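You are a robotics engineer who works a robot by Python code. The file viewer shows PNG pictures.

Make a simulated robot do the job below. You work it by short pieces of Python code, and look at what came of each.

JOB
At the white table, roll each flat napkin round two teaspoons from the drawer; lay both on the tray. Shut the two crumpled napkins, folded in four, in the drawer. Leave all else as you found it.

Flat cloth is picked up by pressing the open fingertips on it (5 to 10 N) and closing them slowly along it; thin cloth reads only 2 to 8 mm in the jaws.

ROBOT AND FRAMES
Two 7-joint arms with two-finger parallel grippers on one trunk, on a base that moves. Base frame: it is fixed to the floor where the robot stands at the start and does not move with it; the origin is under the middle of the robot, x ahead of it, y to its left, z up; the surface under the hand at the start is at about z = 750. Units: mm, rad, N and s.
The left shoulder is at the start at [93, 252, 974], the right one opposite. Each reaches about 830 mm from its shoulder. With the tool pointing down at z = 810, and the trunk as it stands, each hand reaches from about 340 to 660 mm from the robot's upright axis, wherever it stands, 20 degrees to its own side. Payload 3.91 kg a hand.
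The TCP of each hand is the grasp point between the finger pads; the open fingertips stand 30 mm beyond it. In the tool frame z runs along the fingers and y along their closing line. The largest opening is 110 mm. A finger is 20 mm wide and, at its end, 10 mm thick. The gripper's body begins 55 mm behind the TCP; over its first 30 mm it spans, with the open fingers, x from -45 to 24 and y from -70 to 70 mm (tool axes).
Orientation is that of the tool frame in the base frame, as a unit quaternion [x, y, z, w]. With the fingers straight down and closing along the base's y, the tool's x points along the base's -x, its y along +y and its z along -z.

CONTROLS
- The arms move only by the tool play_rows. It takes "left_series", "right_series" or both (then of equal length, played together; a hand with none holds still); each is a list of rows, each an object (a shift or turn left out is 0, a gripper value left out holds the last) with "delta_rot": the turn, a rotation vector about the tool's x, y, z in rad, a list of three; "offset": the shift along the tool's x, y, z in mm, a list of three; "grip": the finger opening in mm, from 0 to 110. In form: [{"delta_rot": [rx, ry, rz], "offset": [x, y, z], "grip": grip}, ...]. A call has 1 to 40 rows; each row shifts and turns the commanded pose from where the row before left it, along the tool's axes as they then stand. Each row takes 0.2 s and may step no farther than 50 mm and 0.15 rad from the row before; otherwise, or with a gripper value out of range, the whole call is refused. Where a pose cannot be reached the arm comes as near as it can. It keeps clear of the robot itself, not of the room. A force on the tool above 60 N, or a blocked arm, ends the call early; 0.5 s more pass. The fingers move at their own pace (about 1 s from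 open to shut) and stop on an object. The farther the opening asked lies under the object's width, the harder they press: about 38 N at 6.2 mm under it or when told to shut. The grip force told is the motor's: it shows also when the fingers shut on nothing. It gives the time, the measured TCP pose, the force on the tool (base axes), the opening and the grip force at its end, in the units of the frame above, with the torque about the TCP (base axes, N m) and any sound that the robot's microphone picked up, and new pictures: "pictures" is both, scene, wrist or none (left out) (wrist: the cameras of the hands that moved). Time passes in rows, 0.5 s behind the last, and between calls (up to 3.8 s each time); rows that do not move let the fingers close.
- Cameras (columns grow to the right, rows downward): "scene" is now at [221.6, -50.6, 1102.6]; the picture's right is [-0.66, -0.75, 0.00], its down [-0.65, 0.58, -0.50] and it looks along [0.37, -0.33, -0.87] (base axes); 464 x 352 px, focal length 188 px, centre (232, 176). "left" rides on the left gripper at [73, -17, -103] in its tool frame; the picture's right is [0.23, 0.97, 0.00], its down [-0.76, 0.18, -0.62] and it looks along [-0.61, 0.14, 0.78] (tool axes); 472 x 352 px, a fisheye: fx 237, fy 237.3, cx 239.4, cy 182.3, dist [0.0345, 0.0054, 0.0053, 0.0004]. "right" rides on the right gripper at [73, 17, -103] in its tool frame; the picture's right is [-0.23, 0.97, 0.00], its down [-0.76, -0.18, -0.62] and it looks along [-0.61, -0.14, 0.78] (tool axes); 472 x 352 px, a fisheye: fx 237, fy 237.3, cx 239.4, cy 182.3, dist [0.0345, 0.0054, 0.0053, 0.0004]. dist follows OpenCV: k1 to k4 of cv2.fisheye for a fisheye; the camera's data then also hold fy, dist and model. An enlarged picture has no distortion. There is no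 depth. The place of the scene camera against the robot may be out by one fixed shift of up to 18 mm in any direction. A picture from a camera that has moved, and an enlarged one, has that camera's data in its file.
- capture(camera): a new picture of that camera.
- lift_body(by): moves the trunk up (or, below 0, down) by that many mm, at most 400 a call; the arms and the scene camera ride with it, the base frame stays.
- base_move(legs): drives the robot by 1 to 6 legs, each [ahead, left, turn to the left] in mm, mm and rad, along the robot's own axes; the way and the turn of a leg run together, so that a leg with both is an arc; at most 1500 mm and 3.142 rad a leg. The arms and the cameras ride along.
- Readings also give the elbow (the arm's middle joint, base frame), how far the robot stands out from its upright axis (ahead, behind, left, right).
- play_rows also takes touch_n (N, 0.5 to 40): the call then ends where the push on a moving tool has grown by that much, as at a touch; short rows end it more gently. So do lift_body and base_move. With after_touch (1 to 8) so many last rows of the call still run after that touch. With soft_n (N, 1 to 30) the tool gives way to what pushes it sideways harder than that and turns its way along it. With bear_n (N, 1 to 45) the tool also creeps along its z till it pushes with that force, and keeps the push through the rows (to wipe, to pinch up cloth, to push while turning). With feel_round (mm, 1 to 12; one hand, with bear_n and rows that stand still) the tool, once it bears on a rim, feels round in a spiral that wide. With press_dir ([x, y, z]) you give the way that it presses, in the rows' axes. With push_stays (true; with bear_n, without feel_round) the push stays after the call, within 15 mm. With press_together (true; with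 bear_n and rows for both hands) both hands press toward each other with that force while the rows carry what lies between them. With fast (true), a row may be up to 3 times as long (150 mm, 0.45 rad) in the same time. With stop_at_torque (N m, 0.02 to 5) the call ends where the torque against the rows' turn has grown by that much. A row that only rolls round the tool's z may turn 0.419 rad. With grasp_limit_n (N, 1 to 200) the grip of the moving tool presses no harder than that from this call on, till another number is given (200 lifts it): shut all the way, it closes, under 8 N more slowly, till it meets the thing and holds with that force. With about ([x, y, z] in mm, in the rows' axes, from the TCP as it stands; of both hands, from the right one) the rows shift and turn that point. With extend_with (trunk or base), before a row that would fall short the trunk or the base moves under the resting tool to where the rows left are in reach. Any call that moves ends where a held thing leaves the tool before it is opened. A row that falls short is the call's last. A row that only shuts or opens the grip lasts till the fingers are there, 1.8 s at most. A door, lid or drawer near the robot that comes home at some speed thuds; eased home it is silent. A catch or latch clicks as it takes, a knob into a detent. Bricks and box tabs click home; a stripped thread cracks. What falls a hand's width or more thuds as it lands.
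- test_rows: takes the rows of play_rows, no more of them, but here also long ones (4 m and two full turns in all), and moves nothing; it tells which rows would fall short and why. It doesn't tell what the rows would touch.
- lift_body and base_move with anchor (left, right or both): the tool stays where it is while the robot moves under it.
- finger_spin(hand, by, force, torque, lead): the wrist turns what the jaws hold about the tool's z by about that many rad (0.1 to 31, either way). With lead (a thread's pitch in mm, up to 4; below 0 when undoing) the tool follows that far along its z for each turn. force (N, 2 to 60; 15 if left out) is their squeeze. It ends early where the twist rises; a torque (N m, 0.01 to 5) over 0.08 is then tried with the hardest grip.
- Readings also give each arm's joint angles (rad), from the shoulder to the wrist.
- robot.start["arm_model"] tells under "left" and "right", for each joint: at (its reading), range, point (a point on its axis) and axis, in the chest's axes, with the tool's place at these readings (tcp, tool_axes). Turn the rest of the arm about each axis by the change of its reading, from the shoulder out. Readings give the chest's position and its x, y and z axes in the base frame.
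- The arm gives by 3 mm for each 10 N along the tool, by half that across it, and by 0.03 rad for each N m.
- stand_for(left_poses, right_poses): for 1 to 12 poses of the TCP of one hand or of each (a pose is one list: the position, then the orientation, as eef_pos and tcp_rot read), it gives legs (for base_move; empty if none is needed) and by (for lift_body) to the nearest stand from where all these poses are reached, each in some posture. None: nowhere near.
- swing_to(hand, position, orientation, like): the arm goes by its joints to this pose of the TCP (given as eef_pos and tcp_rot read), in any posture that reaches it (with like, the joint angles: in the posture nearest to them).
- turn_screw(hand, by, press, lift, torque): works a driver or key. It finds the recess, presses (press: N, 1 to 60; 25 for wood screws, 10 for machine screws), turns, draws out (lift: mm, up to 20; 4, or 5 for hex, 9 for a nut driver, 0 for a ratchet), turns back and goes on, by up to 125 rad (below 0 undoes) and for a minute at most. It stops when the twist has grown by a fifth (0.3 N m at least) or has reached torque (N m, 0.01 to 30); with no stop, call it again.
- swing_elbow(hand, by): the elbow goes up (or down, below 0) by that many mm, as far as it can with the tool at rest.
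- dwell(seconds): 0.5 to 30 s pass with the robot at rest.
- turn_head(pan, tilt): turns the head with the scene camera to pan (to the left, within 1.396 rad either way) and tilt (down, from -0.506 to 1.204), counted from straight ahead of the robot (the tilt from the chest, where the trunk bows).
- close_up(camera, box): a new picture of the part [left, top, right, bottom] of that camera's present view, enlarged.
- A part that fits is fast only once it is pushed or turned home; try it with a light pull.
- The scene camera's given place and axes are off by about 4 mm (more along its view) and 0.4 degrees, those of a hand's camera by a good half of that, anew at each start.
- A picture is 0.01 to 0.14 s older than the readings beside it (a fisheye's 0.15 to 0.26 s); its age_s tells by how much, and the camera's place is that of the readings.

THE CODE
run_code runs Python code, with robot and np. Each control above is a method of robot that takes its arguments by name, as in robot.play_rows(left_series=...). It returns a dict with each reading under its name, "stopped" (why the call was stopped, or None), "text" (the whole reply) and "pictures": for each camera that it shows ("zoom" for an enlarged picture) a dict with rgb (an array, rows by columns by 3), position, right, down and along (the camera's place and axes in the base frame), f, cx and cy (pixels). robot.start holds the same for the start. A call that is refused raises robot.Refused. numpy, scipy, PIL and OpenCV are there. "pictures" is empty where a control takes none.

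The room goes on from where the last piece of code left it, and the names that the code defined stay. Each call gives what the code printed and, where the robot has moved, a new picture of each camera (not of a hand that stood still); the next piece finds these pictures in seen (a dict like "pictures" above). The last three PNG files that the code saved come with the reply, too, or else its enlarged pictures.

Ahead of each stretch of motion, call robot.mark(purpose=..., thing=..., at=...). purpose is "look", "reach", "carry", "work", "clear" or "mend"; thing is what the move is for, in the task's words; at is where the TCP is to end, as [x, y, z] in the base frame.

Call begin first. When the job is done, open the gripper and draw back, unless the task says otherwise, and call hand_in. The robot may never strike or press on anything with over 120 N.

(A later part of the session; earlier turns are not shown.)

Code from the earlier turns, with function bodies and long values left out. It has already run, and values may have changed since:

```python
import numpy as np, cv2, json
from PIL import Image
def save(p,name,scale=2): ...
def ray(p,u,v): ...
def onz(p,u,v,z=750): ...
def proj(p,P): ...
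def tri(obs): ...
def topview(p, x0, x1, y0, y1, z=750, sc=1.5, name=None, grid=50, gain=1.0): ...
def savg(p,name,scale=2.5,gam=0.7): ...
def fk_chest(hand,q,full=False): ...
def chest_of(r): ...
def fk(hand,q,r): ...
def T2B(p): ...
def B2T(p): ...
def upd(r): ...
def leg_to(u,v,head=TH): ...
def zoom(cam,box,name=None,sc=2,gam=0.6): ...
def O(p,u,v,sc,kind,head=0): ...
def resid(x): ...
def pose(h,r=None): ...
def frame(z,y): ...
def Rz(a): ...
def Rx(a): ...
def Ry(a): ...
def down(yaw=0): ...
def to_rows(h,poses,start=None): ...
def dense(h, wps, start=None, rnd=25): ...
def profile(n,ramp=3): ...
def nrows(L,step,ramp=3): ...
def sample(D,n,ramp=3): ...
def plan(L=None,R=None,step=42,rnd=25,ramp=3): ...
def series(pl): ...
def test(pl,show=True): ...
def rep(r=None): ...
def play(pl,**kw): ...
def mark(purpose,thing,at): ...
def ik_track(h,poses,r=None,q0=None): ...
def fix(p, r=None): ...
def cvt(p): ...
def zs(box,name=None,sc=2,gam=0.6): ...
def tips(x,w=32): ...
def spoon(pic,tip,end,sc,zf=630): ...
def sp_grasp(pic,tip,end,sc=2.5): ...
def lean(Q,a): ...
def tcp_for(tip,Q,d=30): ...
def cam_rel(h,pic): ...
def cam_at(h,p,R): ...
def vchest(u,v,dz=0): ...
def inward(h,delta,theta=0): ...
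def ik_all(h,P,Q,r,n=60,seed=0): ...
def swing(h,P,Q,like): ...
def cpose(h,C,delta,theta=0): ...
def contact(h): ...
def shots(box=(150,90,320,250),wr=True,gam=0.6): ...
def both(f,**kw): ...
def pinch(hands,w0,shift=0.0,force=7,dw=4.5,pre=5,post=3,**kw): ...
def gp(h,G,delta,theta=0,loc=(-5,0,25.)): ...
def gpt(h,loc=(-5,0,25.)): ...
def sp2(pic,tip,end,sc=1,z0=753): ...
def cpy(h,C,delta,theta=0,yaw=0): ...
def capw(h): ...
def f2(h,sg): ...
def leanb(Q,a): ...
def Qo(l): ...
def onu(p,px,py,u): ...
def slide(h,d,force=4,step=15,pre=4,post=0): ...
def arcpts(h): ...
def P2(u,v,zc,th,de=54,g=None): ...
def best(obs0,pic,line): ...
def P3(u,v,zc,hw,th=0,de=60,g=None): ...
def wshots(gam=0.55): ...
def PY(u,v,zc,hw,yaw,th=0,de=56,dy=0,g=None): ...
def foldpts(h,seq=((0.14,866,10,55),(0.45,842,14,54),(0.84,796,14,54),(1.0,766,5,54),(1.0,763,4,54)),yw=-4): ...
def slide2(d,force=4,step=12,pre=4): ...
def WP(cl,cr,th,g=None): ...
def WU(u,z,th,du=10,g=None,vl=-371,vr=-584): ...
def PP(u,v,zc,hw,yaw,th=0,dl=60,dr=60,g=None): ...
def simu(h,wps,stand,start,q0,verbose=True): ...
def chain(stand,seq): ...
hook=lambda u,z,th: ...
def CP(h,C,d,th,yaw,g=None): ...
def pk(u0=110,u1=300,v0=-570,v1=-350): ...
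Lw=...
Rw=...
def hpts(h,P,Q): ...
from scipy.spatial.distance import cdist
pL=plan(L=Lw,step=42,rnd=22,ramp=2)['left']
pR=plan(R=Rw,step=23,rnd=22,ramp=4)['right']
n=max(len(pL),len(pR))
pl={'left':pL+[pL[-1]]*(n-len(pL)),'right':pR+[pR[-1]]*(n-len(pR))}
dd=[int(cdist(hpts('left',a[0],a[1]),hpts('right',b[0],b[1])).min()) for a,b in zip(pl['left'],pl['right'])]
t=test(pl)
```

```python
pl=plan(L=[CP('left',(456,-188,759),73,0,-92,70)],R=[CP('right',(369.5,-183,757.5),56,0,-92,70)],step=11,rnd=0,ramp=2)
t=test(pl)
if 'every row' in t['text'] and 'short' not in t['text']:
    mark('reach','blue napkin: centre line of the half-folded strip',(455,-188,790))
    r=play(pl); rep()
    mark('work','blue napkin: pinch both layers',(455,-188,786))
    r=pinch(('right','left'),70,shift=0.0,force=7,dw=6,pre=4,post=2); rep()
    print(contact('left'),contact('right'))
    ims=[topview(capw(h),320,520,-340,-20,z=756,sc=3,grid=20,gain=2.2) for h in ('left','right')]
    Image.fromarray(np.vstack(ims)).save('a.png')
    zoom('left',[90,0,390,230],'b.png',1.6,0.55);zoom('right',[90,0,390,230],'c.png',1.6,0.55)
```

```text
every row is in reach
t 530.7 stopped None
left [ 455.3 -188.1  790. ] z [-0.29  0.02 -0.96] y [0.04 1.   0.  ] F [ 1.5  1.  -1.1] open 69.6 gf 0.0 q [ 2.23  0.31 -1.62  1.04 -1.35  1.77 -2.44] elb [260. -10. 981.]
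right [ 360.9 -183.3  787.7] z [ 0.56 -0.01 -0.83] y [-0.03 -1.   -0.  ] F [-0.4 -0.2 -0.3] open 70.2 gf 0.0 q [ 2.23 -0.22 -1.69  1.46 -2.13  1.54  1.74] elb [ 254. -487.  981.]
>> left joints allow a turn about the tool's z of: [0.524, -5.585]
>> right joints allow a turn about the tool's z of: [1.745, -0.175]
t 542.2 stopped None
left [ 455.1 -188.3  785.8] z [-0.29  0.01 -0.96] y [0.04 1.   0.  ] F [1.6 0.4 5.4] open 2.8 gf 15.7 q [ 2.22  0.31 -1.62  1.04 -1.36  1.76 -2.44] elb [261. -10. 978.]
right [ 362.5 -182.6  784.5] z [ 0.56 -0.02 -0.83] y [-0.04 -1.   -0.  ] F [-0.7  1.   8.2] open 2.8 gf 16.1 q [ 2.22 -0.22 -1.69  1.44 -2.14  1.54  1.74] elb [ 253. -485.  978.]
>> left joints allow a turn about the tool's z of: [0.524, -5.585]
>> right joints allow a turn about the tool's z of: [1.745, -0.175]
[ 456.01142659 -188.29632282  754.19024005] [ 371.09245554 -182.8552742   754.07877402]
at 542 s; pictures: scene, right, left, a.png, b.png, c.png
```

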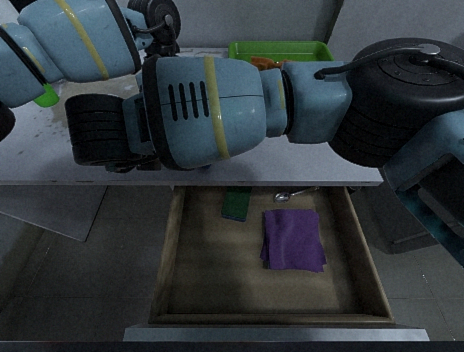

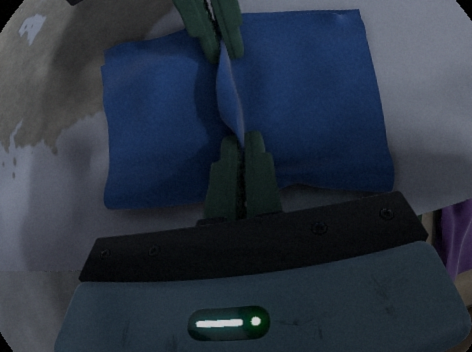

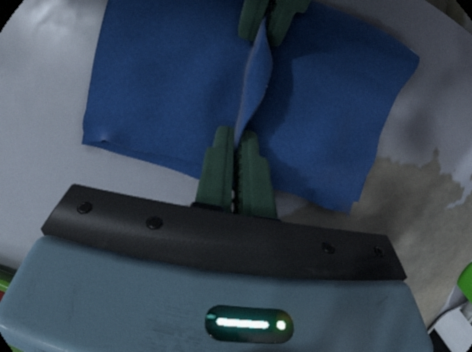

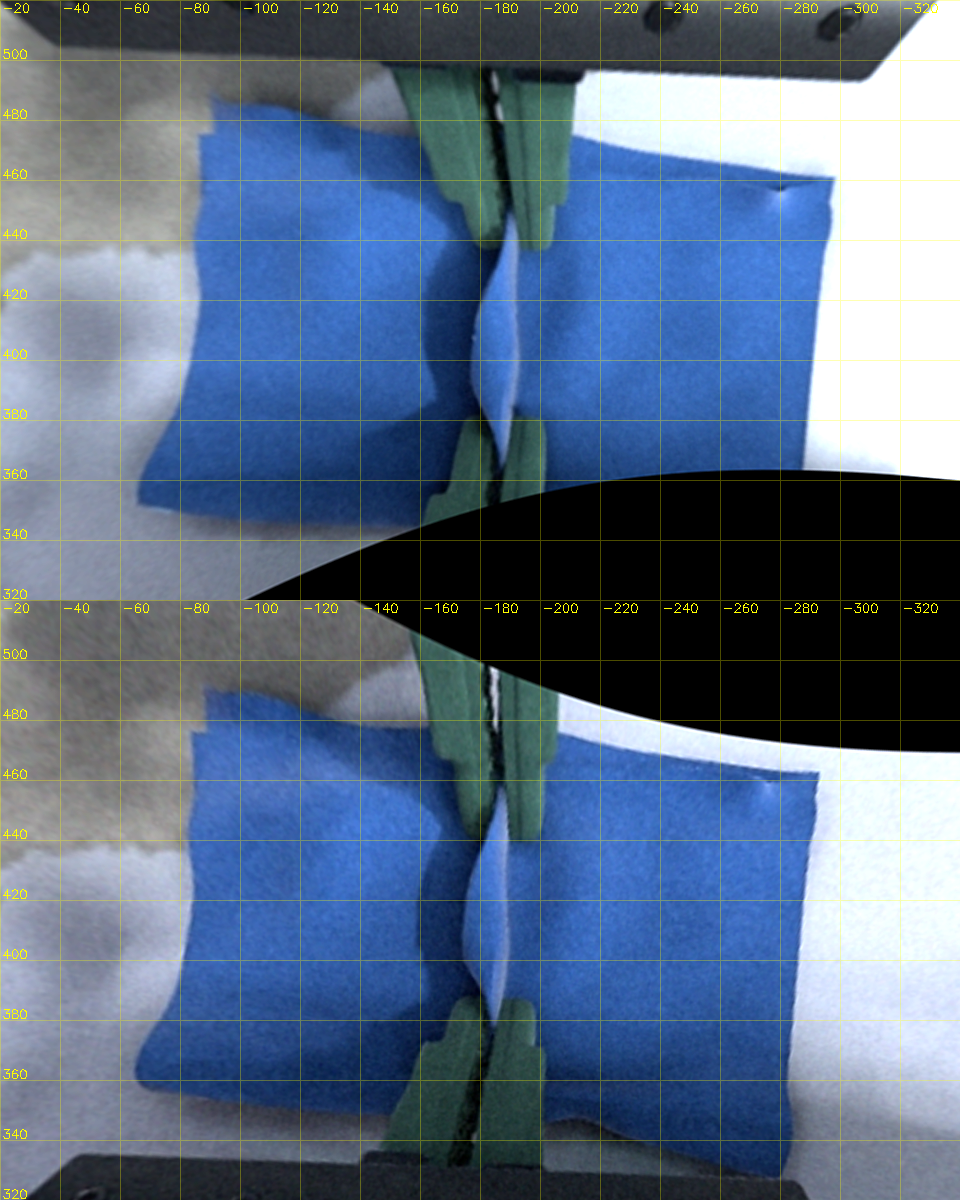

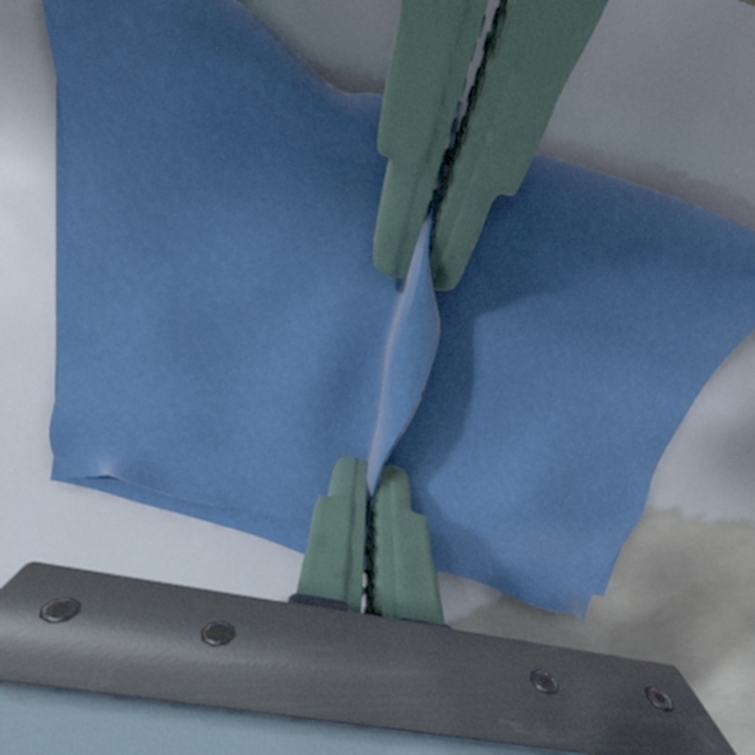

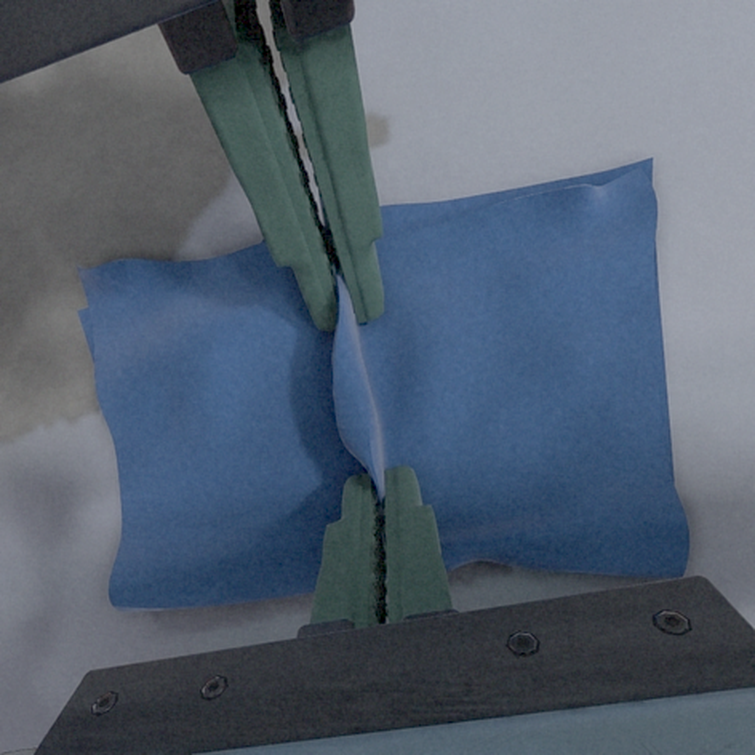

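```python
HW=42.0
W=[PP(409,-185.5,830,HW,-92.5,0,73,56,0),PP(392,-190,884,HW,-86,0,73,56,0),PP(325,-255,886,HW,-42,3,73,56,0),PP(266,-312,868,HW,-4,6,73,56,0),PP(225,-314,790,HW,0,12,73,56,0)]
pl=both(lambda h,sg:[w(h,sg) for w in W],step=24,rnd=25,ramp=3)
t=test(pl); print(len(pl['left']))
if 'every row' in t['text'] and 'short' not in t['text']:
    mark('carry','blue napkin: folded in four, to the drawer',(231,-272,821))
    r=play(pl); rep()
    A=zs([165,170,305,280],'a.png',2.2,0.45)
    Lz_=cvt(zoom('left',[150,10,330,210],'b.png',1.6,0.45));Rz_=cvt(zoom('right',[150,10,330,210],'c.png',1.6,0.45))
```

```text
every row is in reach
32
t 549.1 stopped None
left [ 232.9 -272.9  817.6] z [-0.2  -0.3  -0.93] y [-0.98 -0.    0.21] F [0.  1.1 0.1] open 2.8 gf 16.6 q [ 2.53  0.6  -1.87  2.13 -1.14  1.06 -0.15] elb [ 216.   79. 1061.]
right [ 232.1 -365.   817.5] z [-0.17  0.56 -0.81] y [ 0.98  0.   -0.21] F [0.  0.3 0.1] open 2.8 gf 16.0 q [ 1.91  0.65 -1.26  2.18 -1.46  1.24 -0.04] elb [ 207. -766.  903.]
>> left joints allow a turn about the tool's z of: [2.967, -3.491]
>> right joints allow a turn about the tool's z of: [4.014, -2.967]
at 550 s; pictures: scene, right, left, a.png, b.png, c.png
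```

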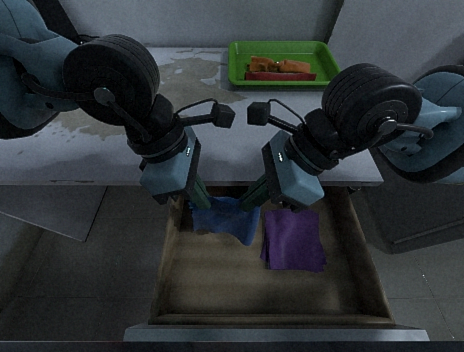

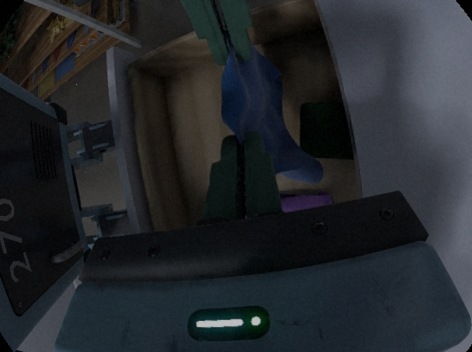

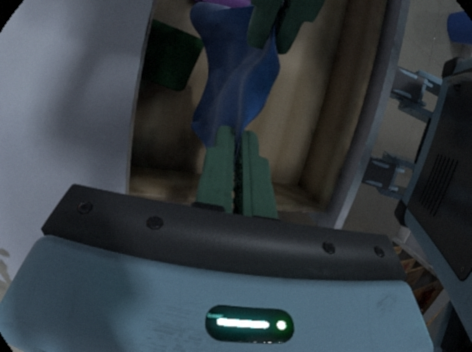

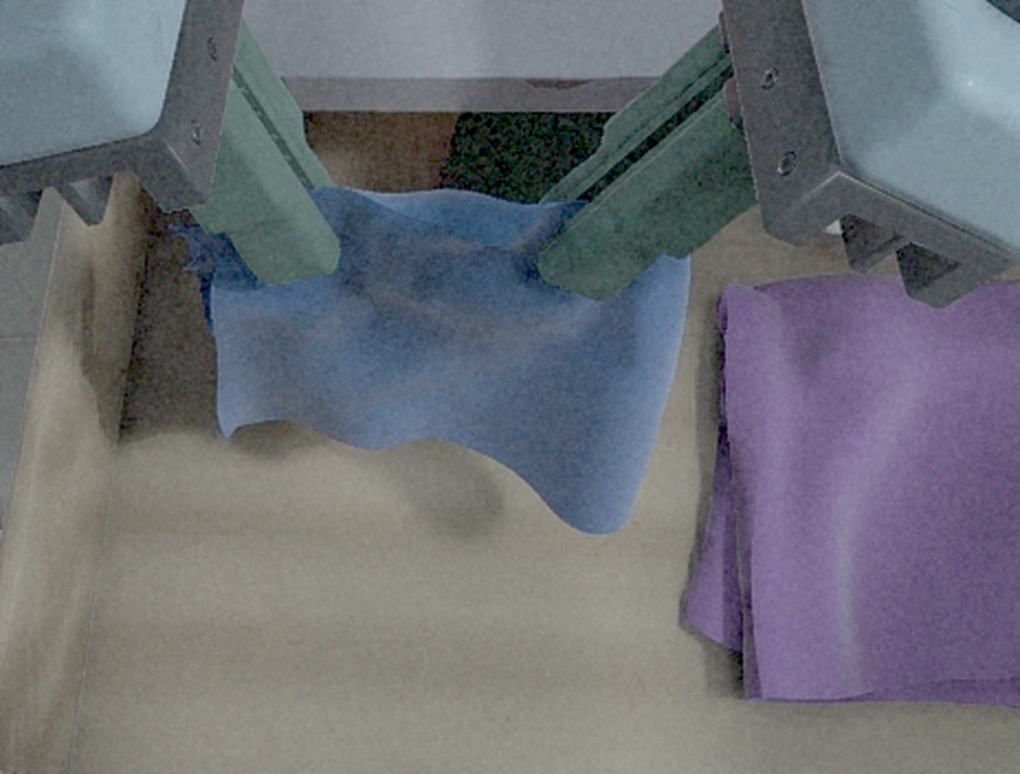

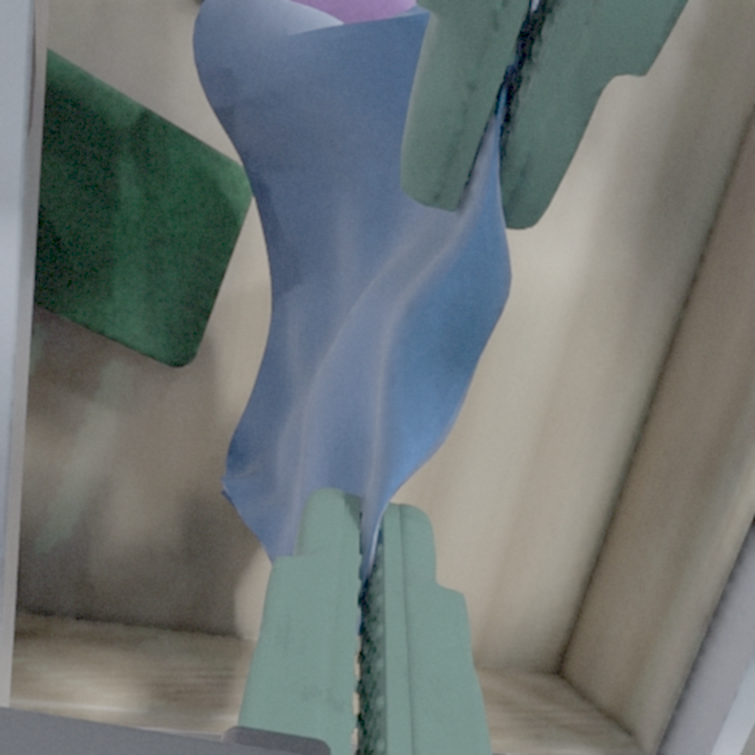

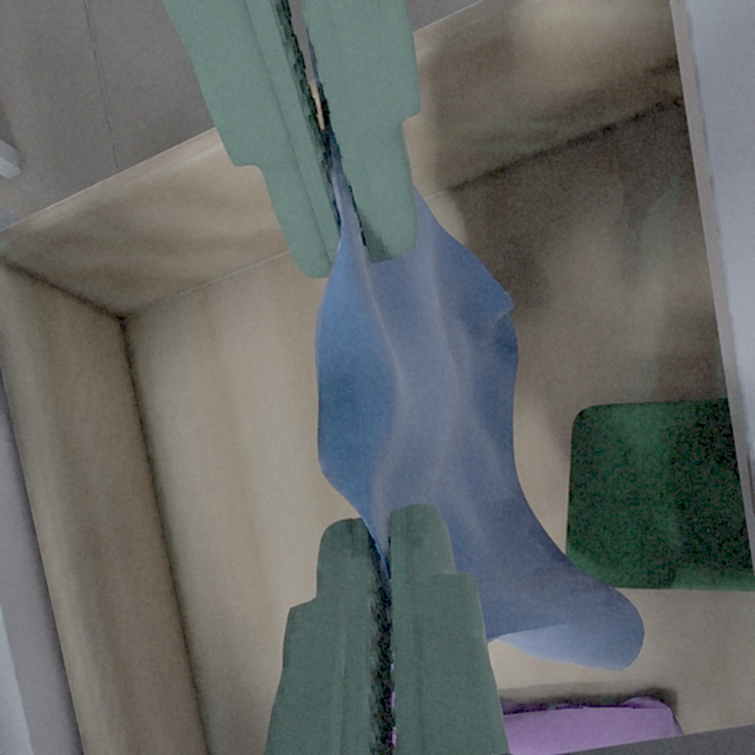

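```python
s=1.6
print('far loop tip',tri([(Lz_,196/s,35/s),(Rz_,643/s,628/s)]))
print('far loop right',tri([(Lz_,240/s,0/s),(Rz_,615/s,668/s)]))
print('far hem corner',tri([(Lz_,222/s,490/s),(Rz_,513/s,305/s)]))
for nm,px in [('near loop tip',(600,533)),('near hem corner',(227,437)),('near mid',(430,440))]:
    print(nm,[np.round(onz(A,px[0]/2.2,px[1]/2.2,z),0) for z in (685,695,705)])
print(contact('left'),contact('right'))
```

```text
far loop tip (array([ 273.56220515, -380.89346133,  703.12081973]), [np.float64(2.532392516296959), np.float64(2.53239251629702)])
far loop right (array([ 263.7975782 , -392.39267771,  698.18694708]), [np.float64(2.237895883602872), np.float64(2.2378958836029286)])
far hem corner (array([ 250.13883292, -270.75957779,  684.33134351]), [np.float64(2.8460808188088746), np.float64(2.8460808188088786)])
near loop tip [array([ 186., -363.,  685.]), array([ 184., -362.,  695.]), array([ 182., -362.,  705.])]
near hem corner [array([ 215., -248.,  685.]), array([ 212., -250.,  695.]), array([ 209., -252.,  705.])]
near mid [array([ 214., -312.,  685.]), array([ 211., -312.,  695.]), array([ 208., -313.,  705.])]
[ 226.13413513 -272.249184    786.71445298] [ 225.75493771 -356.65423203  787.66459375]
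at 550 s; pictures: none, as the robot has not moved
```

```python
mark('carry','blue napkin: trail it in over the drawer front',(118,-264,776))
r=upd(robot.base_move(legs=[leg_to(-245,-335)])); rep()
W=[PP(105,-310,840,HW,0,20,73,56,0),PP(10,-306,848,HW,0,31,73,56,0),PP(-8,-306,818,HW,0,33,73,56,0),PP(55,-306,792,HW,0,27,73,56,0),PP(105,-306,746,HW,0,20,73,56,0)]
pl=both(lambda h,sg:[w(h,sg) for w in W],step=20,rnd=14,ramp=3)
t=test(pl); print(len(pl['left']))
if 'every row' in t['text'] and 'short' not in t['text']:
    r=play(pl); rep()
    A=zs([150,200,330,340],'a.png',2.2,0.45)
    Lz_=cvt(zoom('left',[170,0,400,230],'b.png',1.6,0.45));Rz_=cvt(zoom('right',[80,0,310,230],'c.png',1.6,0.45))
```

```text
t 551.8 stopped None
left [ 142.3 -273.8  818.2] z [-0.2  -0.3  -0.93] y [-0.98 -0.    0.21] F [-0.3  0.9  0. ] open 2.8 gf 16.2 q [ 2.53  0.59 -1.87  2.13 -1.14  1.06 -0.15] elb [ 125.   79. 1062.]
right [ 142.7 -365.1  817.3] z [-0.18  0.56 -0.81] y [ 0.98  0.   -0.21] F [-0.2  0.3  0.1] open 2.8 gf 16.0 q [ 1.91  0.65 -1.26  2.18 -1.46  1.24 -0.04] elb [ 119. -766.  903.]
every row is in reach
19
t 556.2 stopped None
left [ 115.7 -264.9  775.1] z [-0.33 -0.29 -0.9 ] y [-0.94 -0.    0.34] F [ 0.1  1.3 -0.2] open 2.8 gf 15.9 q [ 2.44  0.6  -1.93  2.15 -1.13  1.03 -0.17] elb [ 130.   82. 1033.]
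right [ 115.8 -356.7  774.4] z [-0.29  0.56 -0.78] y [ 0.94 -0.   -0.34] F [-0.2  0.6  0.1] open 2.8 gf 15.9 q [ 1.81  0.64 -1.32  2.17 -1.46  1.18 -0.03] elb [ 111. -762.  874.]
>> left joints allow a turn about the tool's z of: [2.967, -3.84]
>> right joints allow a turn about the tool's z of: [2.967, -2.967]
at 556 s; pictures: scene, right, left, a.png, b.png, c.png
```

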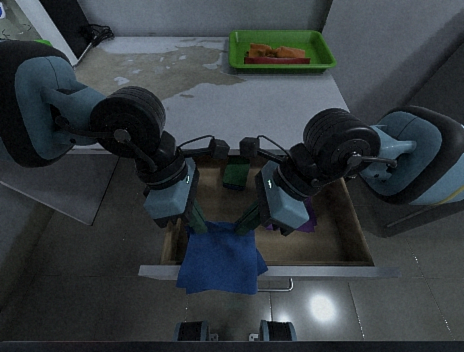

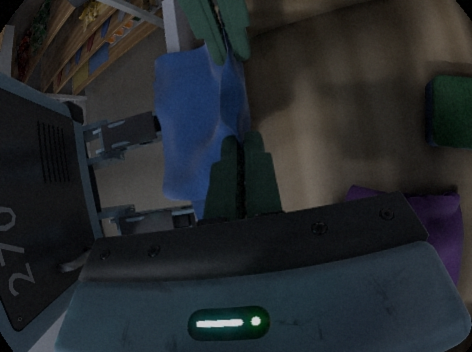

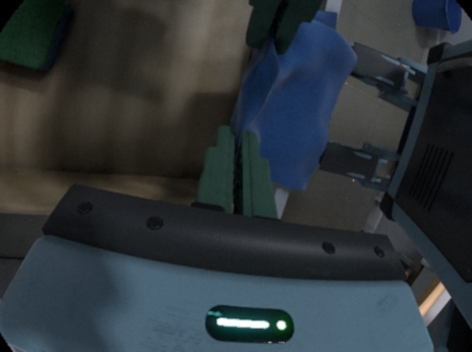

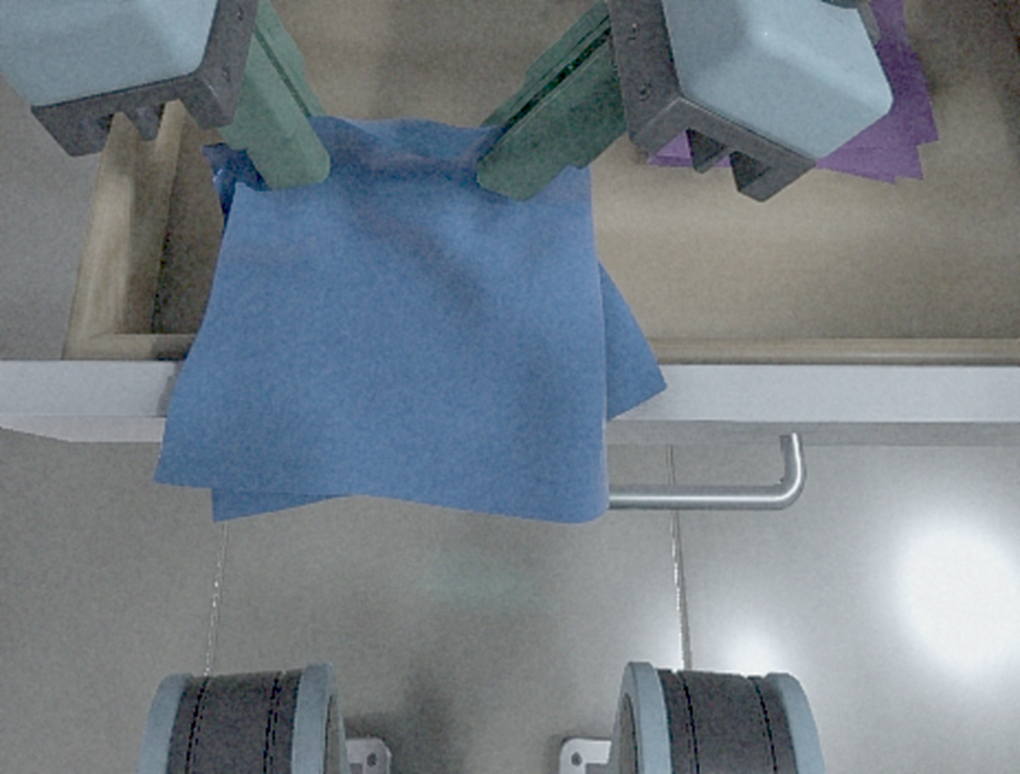

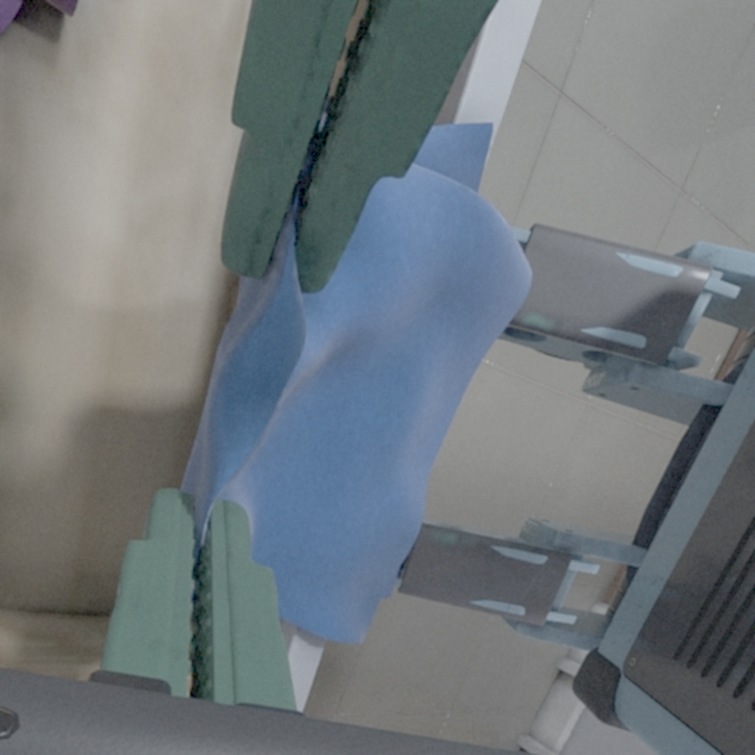

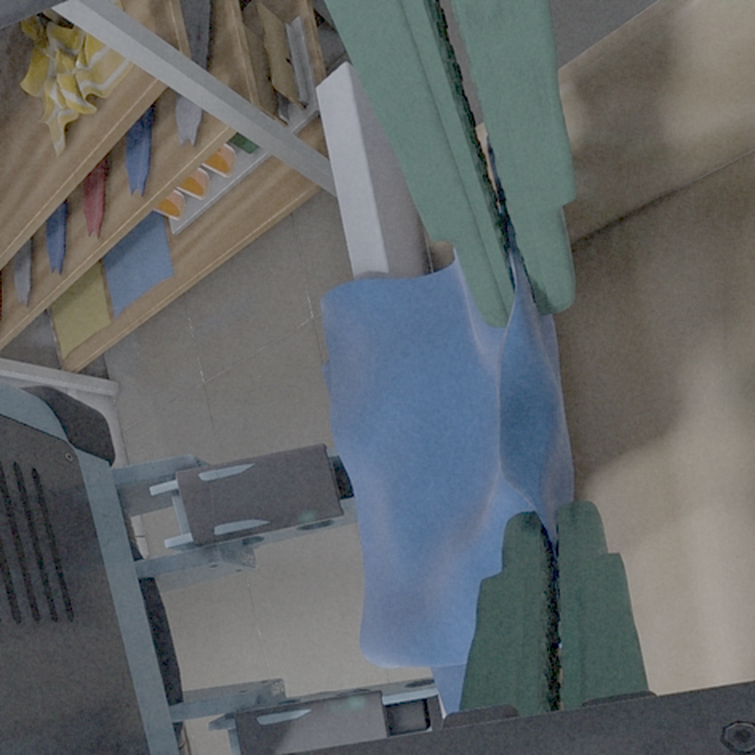

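```python
W=[PP(122,-305,724,HW,0,24,73,56,0),PP(142,-305,714,HW,0,20,73,56,0)]
pl=both(lambda h,sg:[w(h,sg) for w in W],step=10,rnd=8,ramp=2)
t=test(pl); print(len(pl['left']))
if 'every row' in t['text'] and 'short' not in t['text']:
    mark('carry','blue napkin: lay it in the drawer',(152,-264,743))
    r=play(pl); rep()
    A=zs([160,190,310,305],'a.png',2.2,0.45)
    Lz_=cvt(zoom('left',[170,0,400,230],'b.png',1.6,0.45));Rz_=cvt(zoom('right',[80,0,310,230],'c.png',1.6,0.45))
```

```text
every row is in reach
7
t 557.9 stopped None
left [ 152.9 -264.5  744.1] z [-0.33 -0.29 -0.9 ] y [-0.94  0.    0.34] F [-0.   1.4  0.1] open 2.8 gf 15.5 q [ 2.35  0.58 -1.94  2.   -1.14  1.05 -0.3 ] elb [ 137.   74. 1009.]
right [ 152.3 -355.2  742.1] z [-0.28  0.56 -0.78] y [ 0.94  0.   -0.34] F [-0.2  0.5  0.2] open 2.8 gf 16.0 q [ 1.77  0.61 -1.34  2.02 -1.47  1.18 -0.18] elb [ 112. -754.  861.]
>> left joints allow a turn about the tool's z of: [2.793, -3.84]
>> right joints allow a turn about the tool's z of: [3.142, -2.793]
at 558 s; pictures: scene, right, left, a.png, b.png, c.png
```

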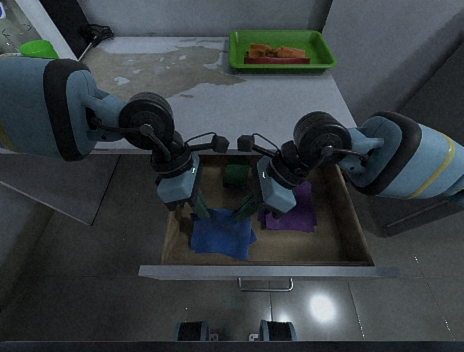

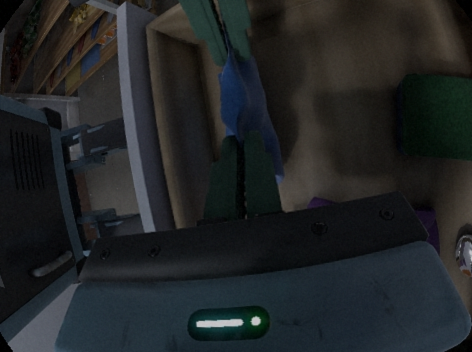

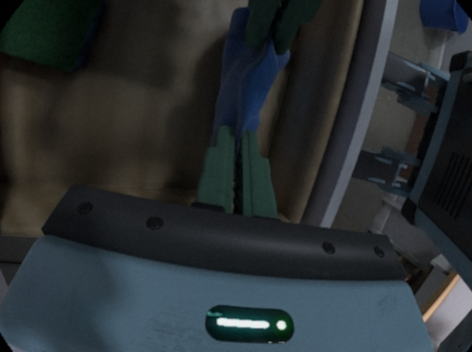

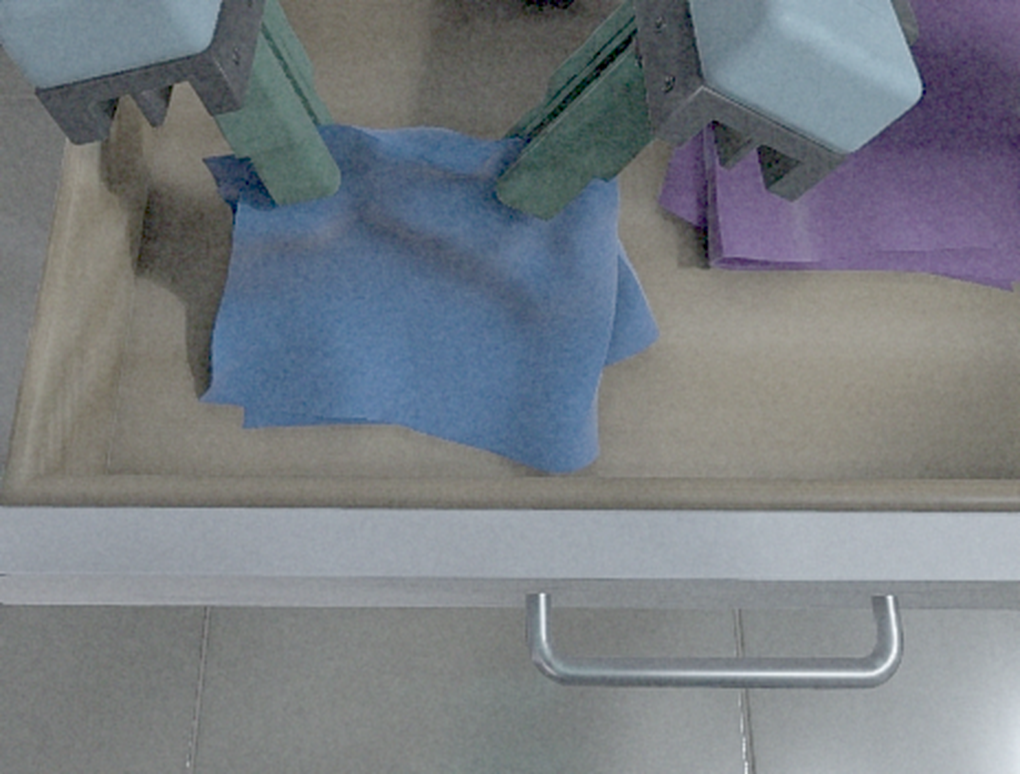

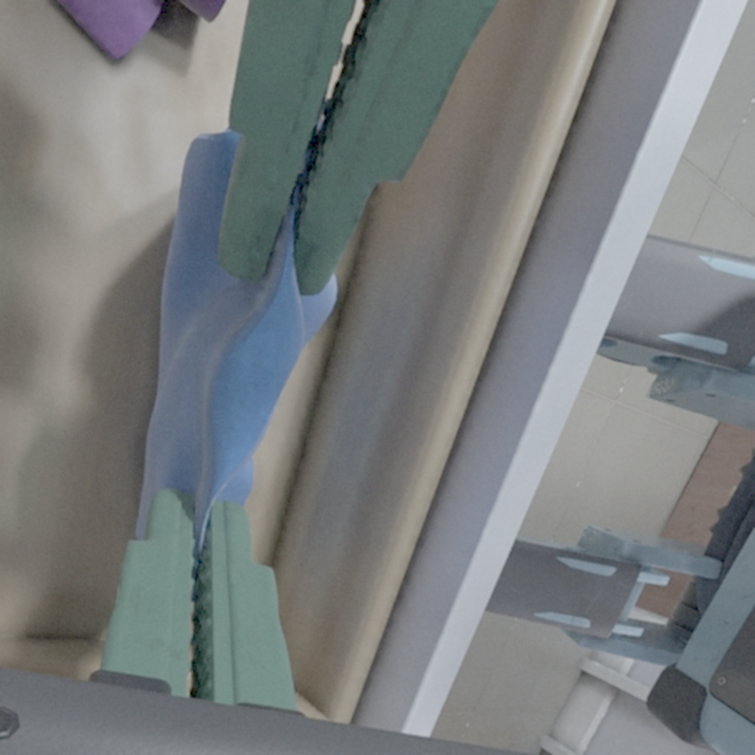

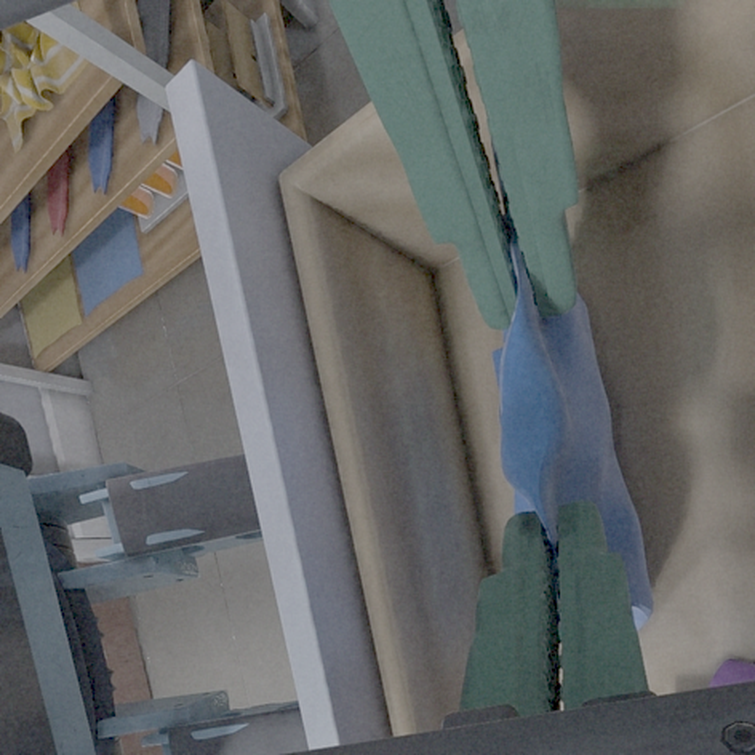

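```python
s=1.6
print('far crease corner',tri([(A,657/2.2,340/2.2),(Lz_,205/s,135/s),(Rz_,647/s,620/s)]))
print('near loop tip',tri([(A,565/2.2,472/2.2),(Lz_,335/s,292/s)]))
for nm,px in [('near hem corner',(200,400)),('2nd corner',(245,428)),('near mid',(400,425))]:
    print(nm,[np.round(onz(A,px[0]/2.2,px[1]/2.2,z),0) for z in (632,640)])
print(contact('left'),contact('right'))
```

```text
far crease corner (array([ 128.02906231, -387.34291294,  613.13247308]), [np.float64(6.018231465341905), np.float64(6.787885181004598), np.float64(12.205584150290937)])
near loop tip (array([  74.53827121, -355.20896521,  643.96630094]), [np.float64(0.36610903948156), np.float64(0.3661090394814286)])
near hem corner [array([  99., -229.,  632.]), array([  98., -230.,  640.])]
2nd corner [array([  90., -245.,  632.]), array([  89., -247.,  640.])]
near mid [array([  91., -299.,  632.]), array([  90., -299.,  640.])]
[ 142.0007218  -263.72868698  714.41695002] [ 141.96640538 -346.71349296  713.43435715]
at 558 s; pictures: none, as the robot has not moved
```

```python
W=[PP(180,-305,713,HW,0,16,73,56,0),PP(203,-305,680,HW,0,6,73,56,0),PP(223,-305,646,HW,0,-2,73,56,0)]
pl=both(lambda h,sg:[w(h,sg) for w in W],step=11,rnd=8,ramp=2)
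t=test(pl); print(len(pl['left']))
if 'every row' in t['text'] and 'short' not in t['text']:
    mark('carry','blue napkin: lay it in the drawer',(222,-264,677))
    r=play(pl); rep()
    A=zs([160,170,310,285],'b.png',2.2,0.45)
    pk(80,280,-420,-200)
```

```text
every row is in reach
15
t 561.4 stopped None
left [ 222.  -263.6  677.6] z [ 0.04 -0.3  -0.95] y [-1.   -0.   -0.04] F [-0.2  0.3  0.4] open 2.8 gf 15.9 q [ 2.32  0.52 -2.08  1.95 -1.65  0.81 -0.15] elb [146.  59. 998.]
right [ 221.6 -355.6  677. ] z [ 0.03  0.56 -0.83] y [1.   0.   0.03] F [-0.2  0.6  0.6] open 2.8 gf 15.3 q [ 1.72  0.6  -1.43  1.92 -1.85  1.   -0.34] elb [ 106. -749.  845.]
>> left joints allow a turn about the tool's z of: [2.793, -3.142]
>> right joints allow a turn about the tool's z of: [4.014, -2.618]
at 561 s; pictures: scene, right, left, b.png, a.png
```

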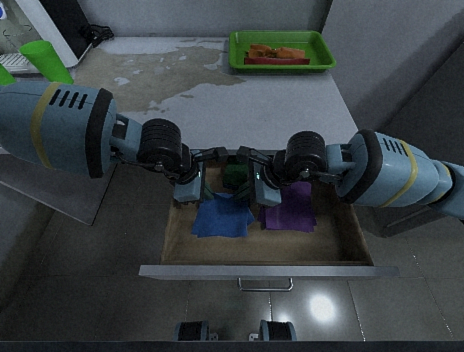

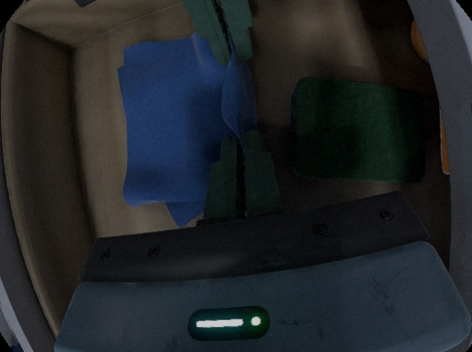

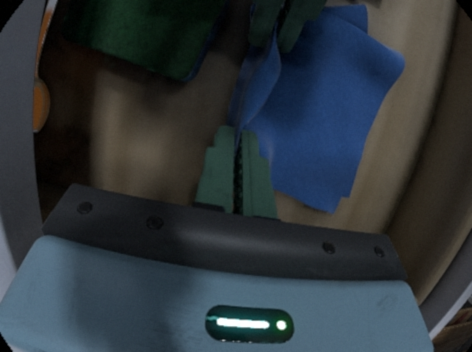

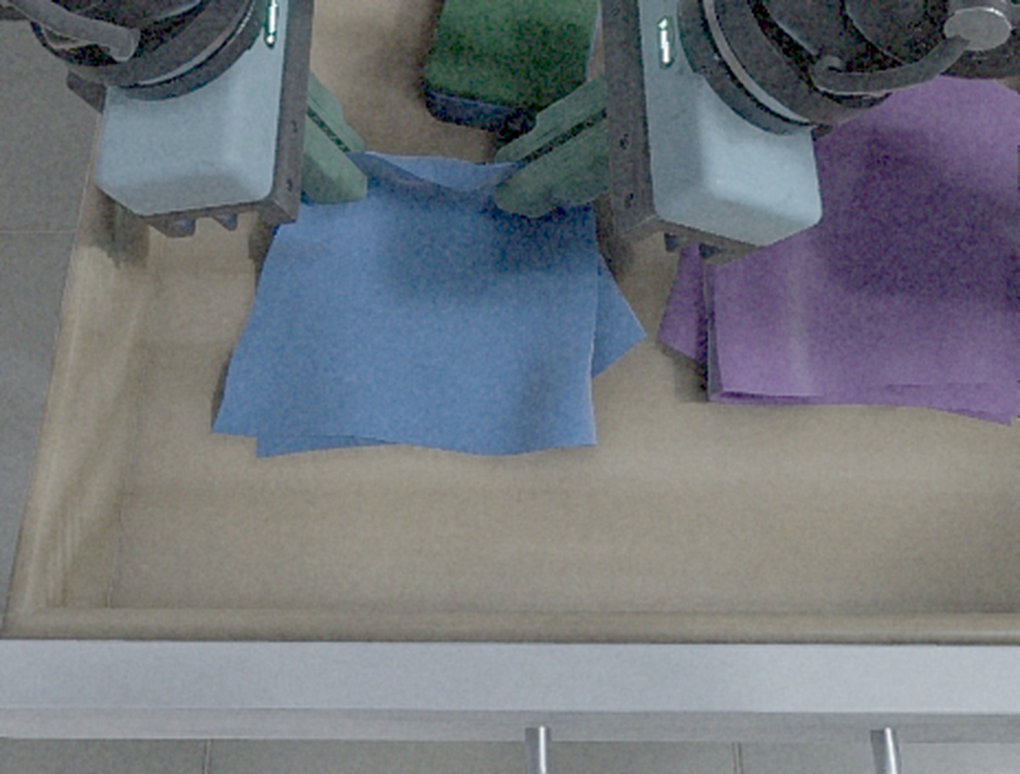

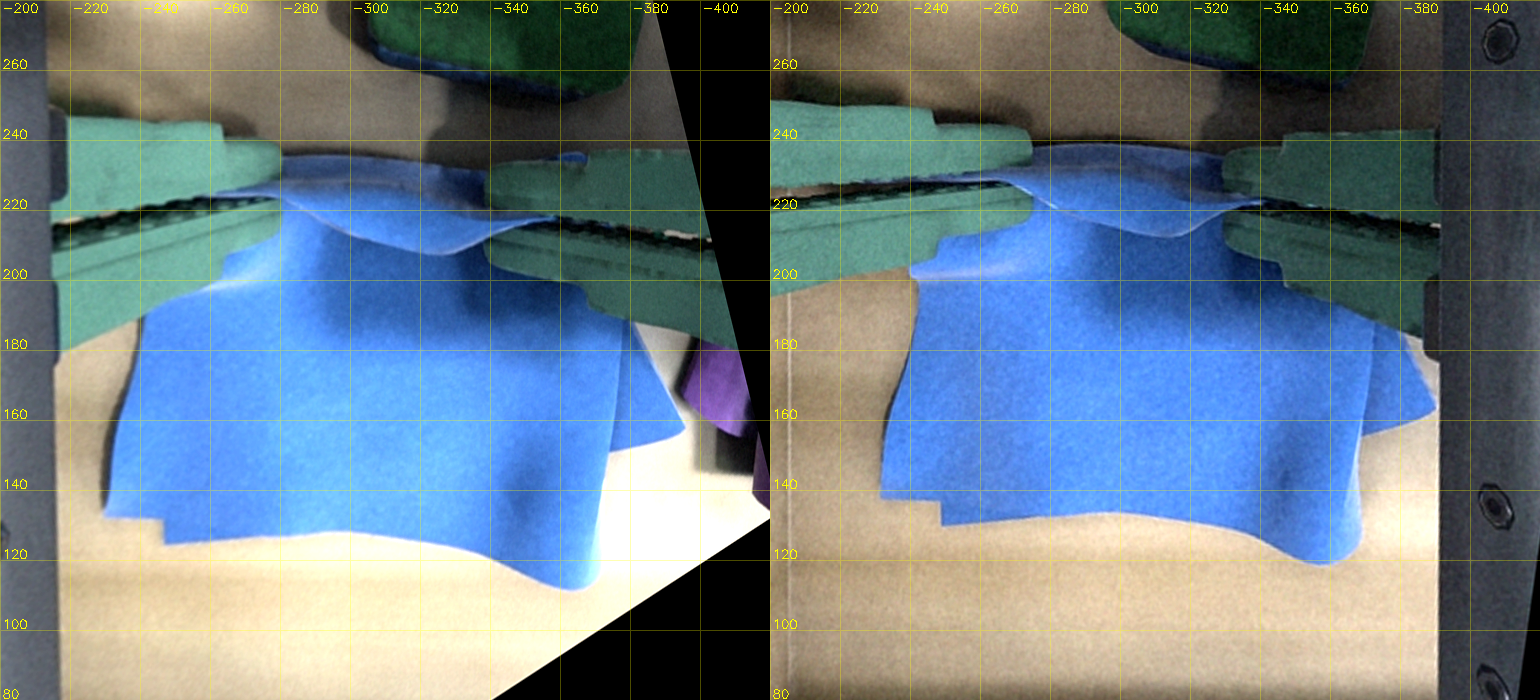

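```python
mark('clear','blue napkin',(222,-264,720))
r=upd(robot.play_rows(left_series=[{'grip':24.0}],right_series=[{'grip':24.0}]))
Lw=[CP('left',(223,-263,690),73,-2,0,24),CP('left',(226,-285,694),62,-5,0,0),CP('left',(236,-318,682),55,-8,0,0)]
Rw=[CP('right',(223,-347,690),56,-2,0,24),CP('right',(195,-375,692),57,0,0,0),CP('right',(168,-387,676),58,0,0,0)]
pl=plan(L=Lw,R=Rw,step=20,rnd=14,ramp=2)
print([int(cdist(hpts('left',a[0],a[1]),hpts('right',b[0],b[1])).min()) for a,b in zip(pl['left'],pl['right'])])
t=test(pl); print(len(pl['left']))
if 'every row' in t['text'] and 'short' not in t['text']:
    mark('mend','blue napkin: straighten the lower leaf',(168,-394,707))
    r=play(pl); rep()
    A=zs([160,165,310,280],'b.png',2.2,0.45)
    pk(100,290,-430,-210)
```

```text
[11, 7, 3, 7, 14, 27, 36, 30, 28, 28]
every row is in reach
10
t 564.5 stopped None
left [ 232.3 -308.6  712.9] z [ 0.11 -0.57 -0.81] y [-0.99  0.   -0.14] F [-0.2  0.9  0. ] open 0.0 gf 0.0 q [ 2.28  0.59 -1.98  2.   -1.72  0.59 -0.18] elb [138.  78. 978.]
right [ 167.7 -394.4  706.9] z [ 0.    0.53 -0.85] y [ 1.   -0.01 -0.  ] F [0.1 0.6 0. ] open 0.0 gf 29.3 q [ 1.74  0.75 -1.38  2.18 -1.84  1.09 -0.2 ] elb [  84. -793.  856.]
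>> left joints allow a turn about the tool's z of: [3.142, -3.316]
>> right joints allow a turn about the tool's z of: [3.316, -2.793]
at 564 s; pictures: scene, right, left, b.png, a.png
```

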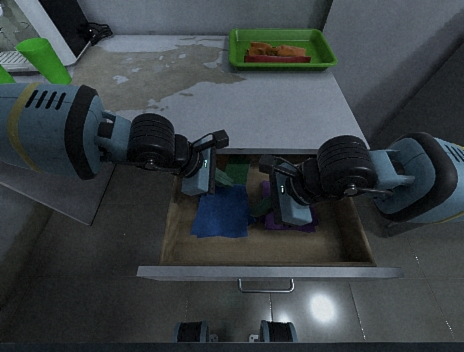

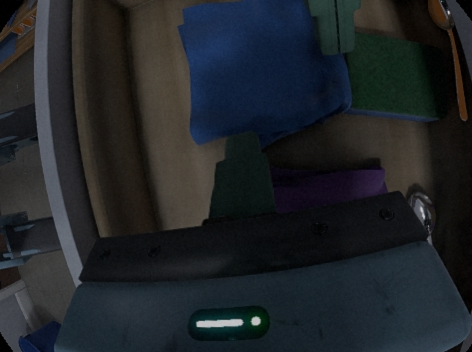

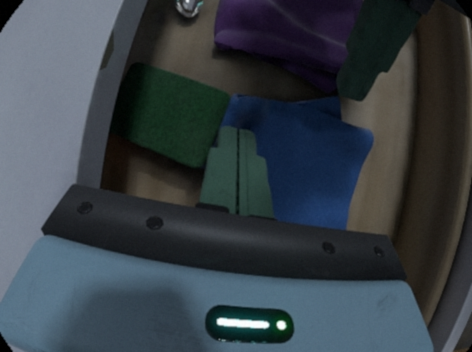

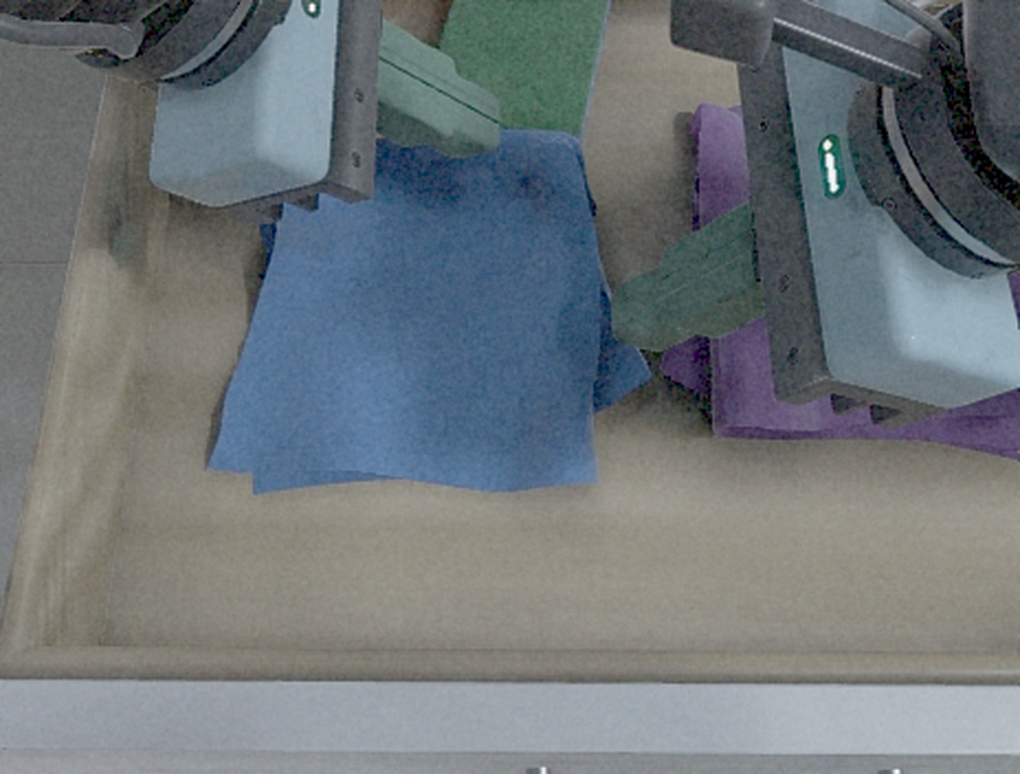

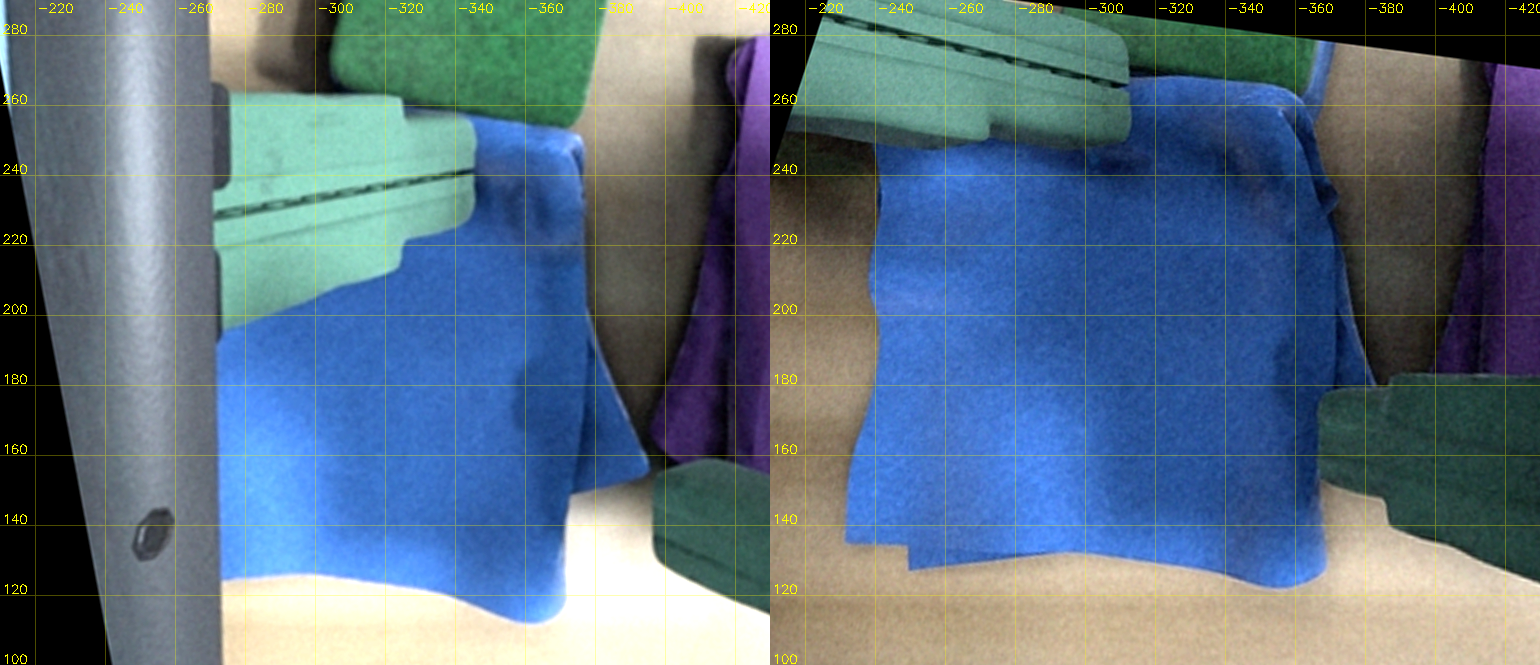

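```python
Lw=[CP('left',(232,-305,708),64,-3,40,76),CP('left',(243,-297,700),62,0,86,76),CP('left',(245,-297,668),60,0,90,76)]
Rw=[CP('right',(172,-392,676),56,-1,0,0),CP('right',(174,-386,660),58,-2,0,0)]
pl=plan(L=Lw,R=Rw,step=40,rnd=20,ramp=2)
dd=[int(cdist(hpts('left',a[0],a[1]),hpts('right',b[0],b[1])).min()) for a,b in zip(pl['left'],pl['right'])]; print(dd)
t=test(pl); print(len(pl['left']))
if 'every row' in t['text'] and 'short' not in t['text'] and min(dd)>8:
    mark('mend','blue napkin: straighten the lower leaf',(174,-393,691))
    r=play(pl); rep()
    pk(110,300,-430,-210)
    zoom('left',[100,20,380,230],'b.png',1.6,0.45);zoom('right',[130,0,400,220],'c.png',1.6,0.45)
```

```text
[29, 30, 33, 38, 43, 43, 32, 25, 21, 21, 21, 12, 6, 7, 4, 15]
every row is in reach
16
at 564 s; pictures: scene
```

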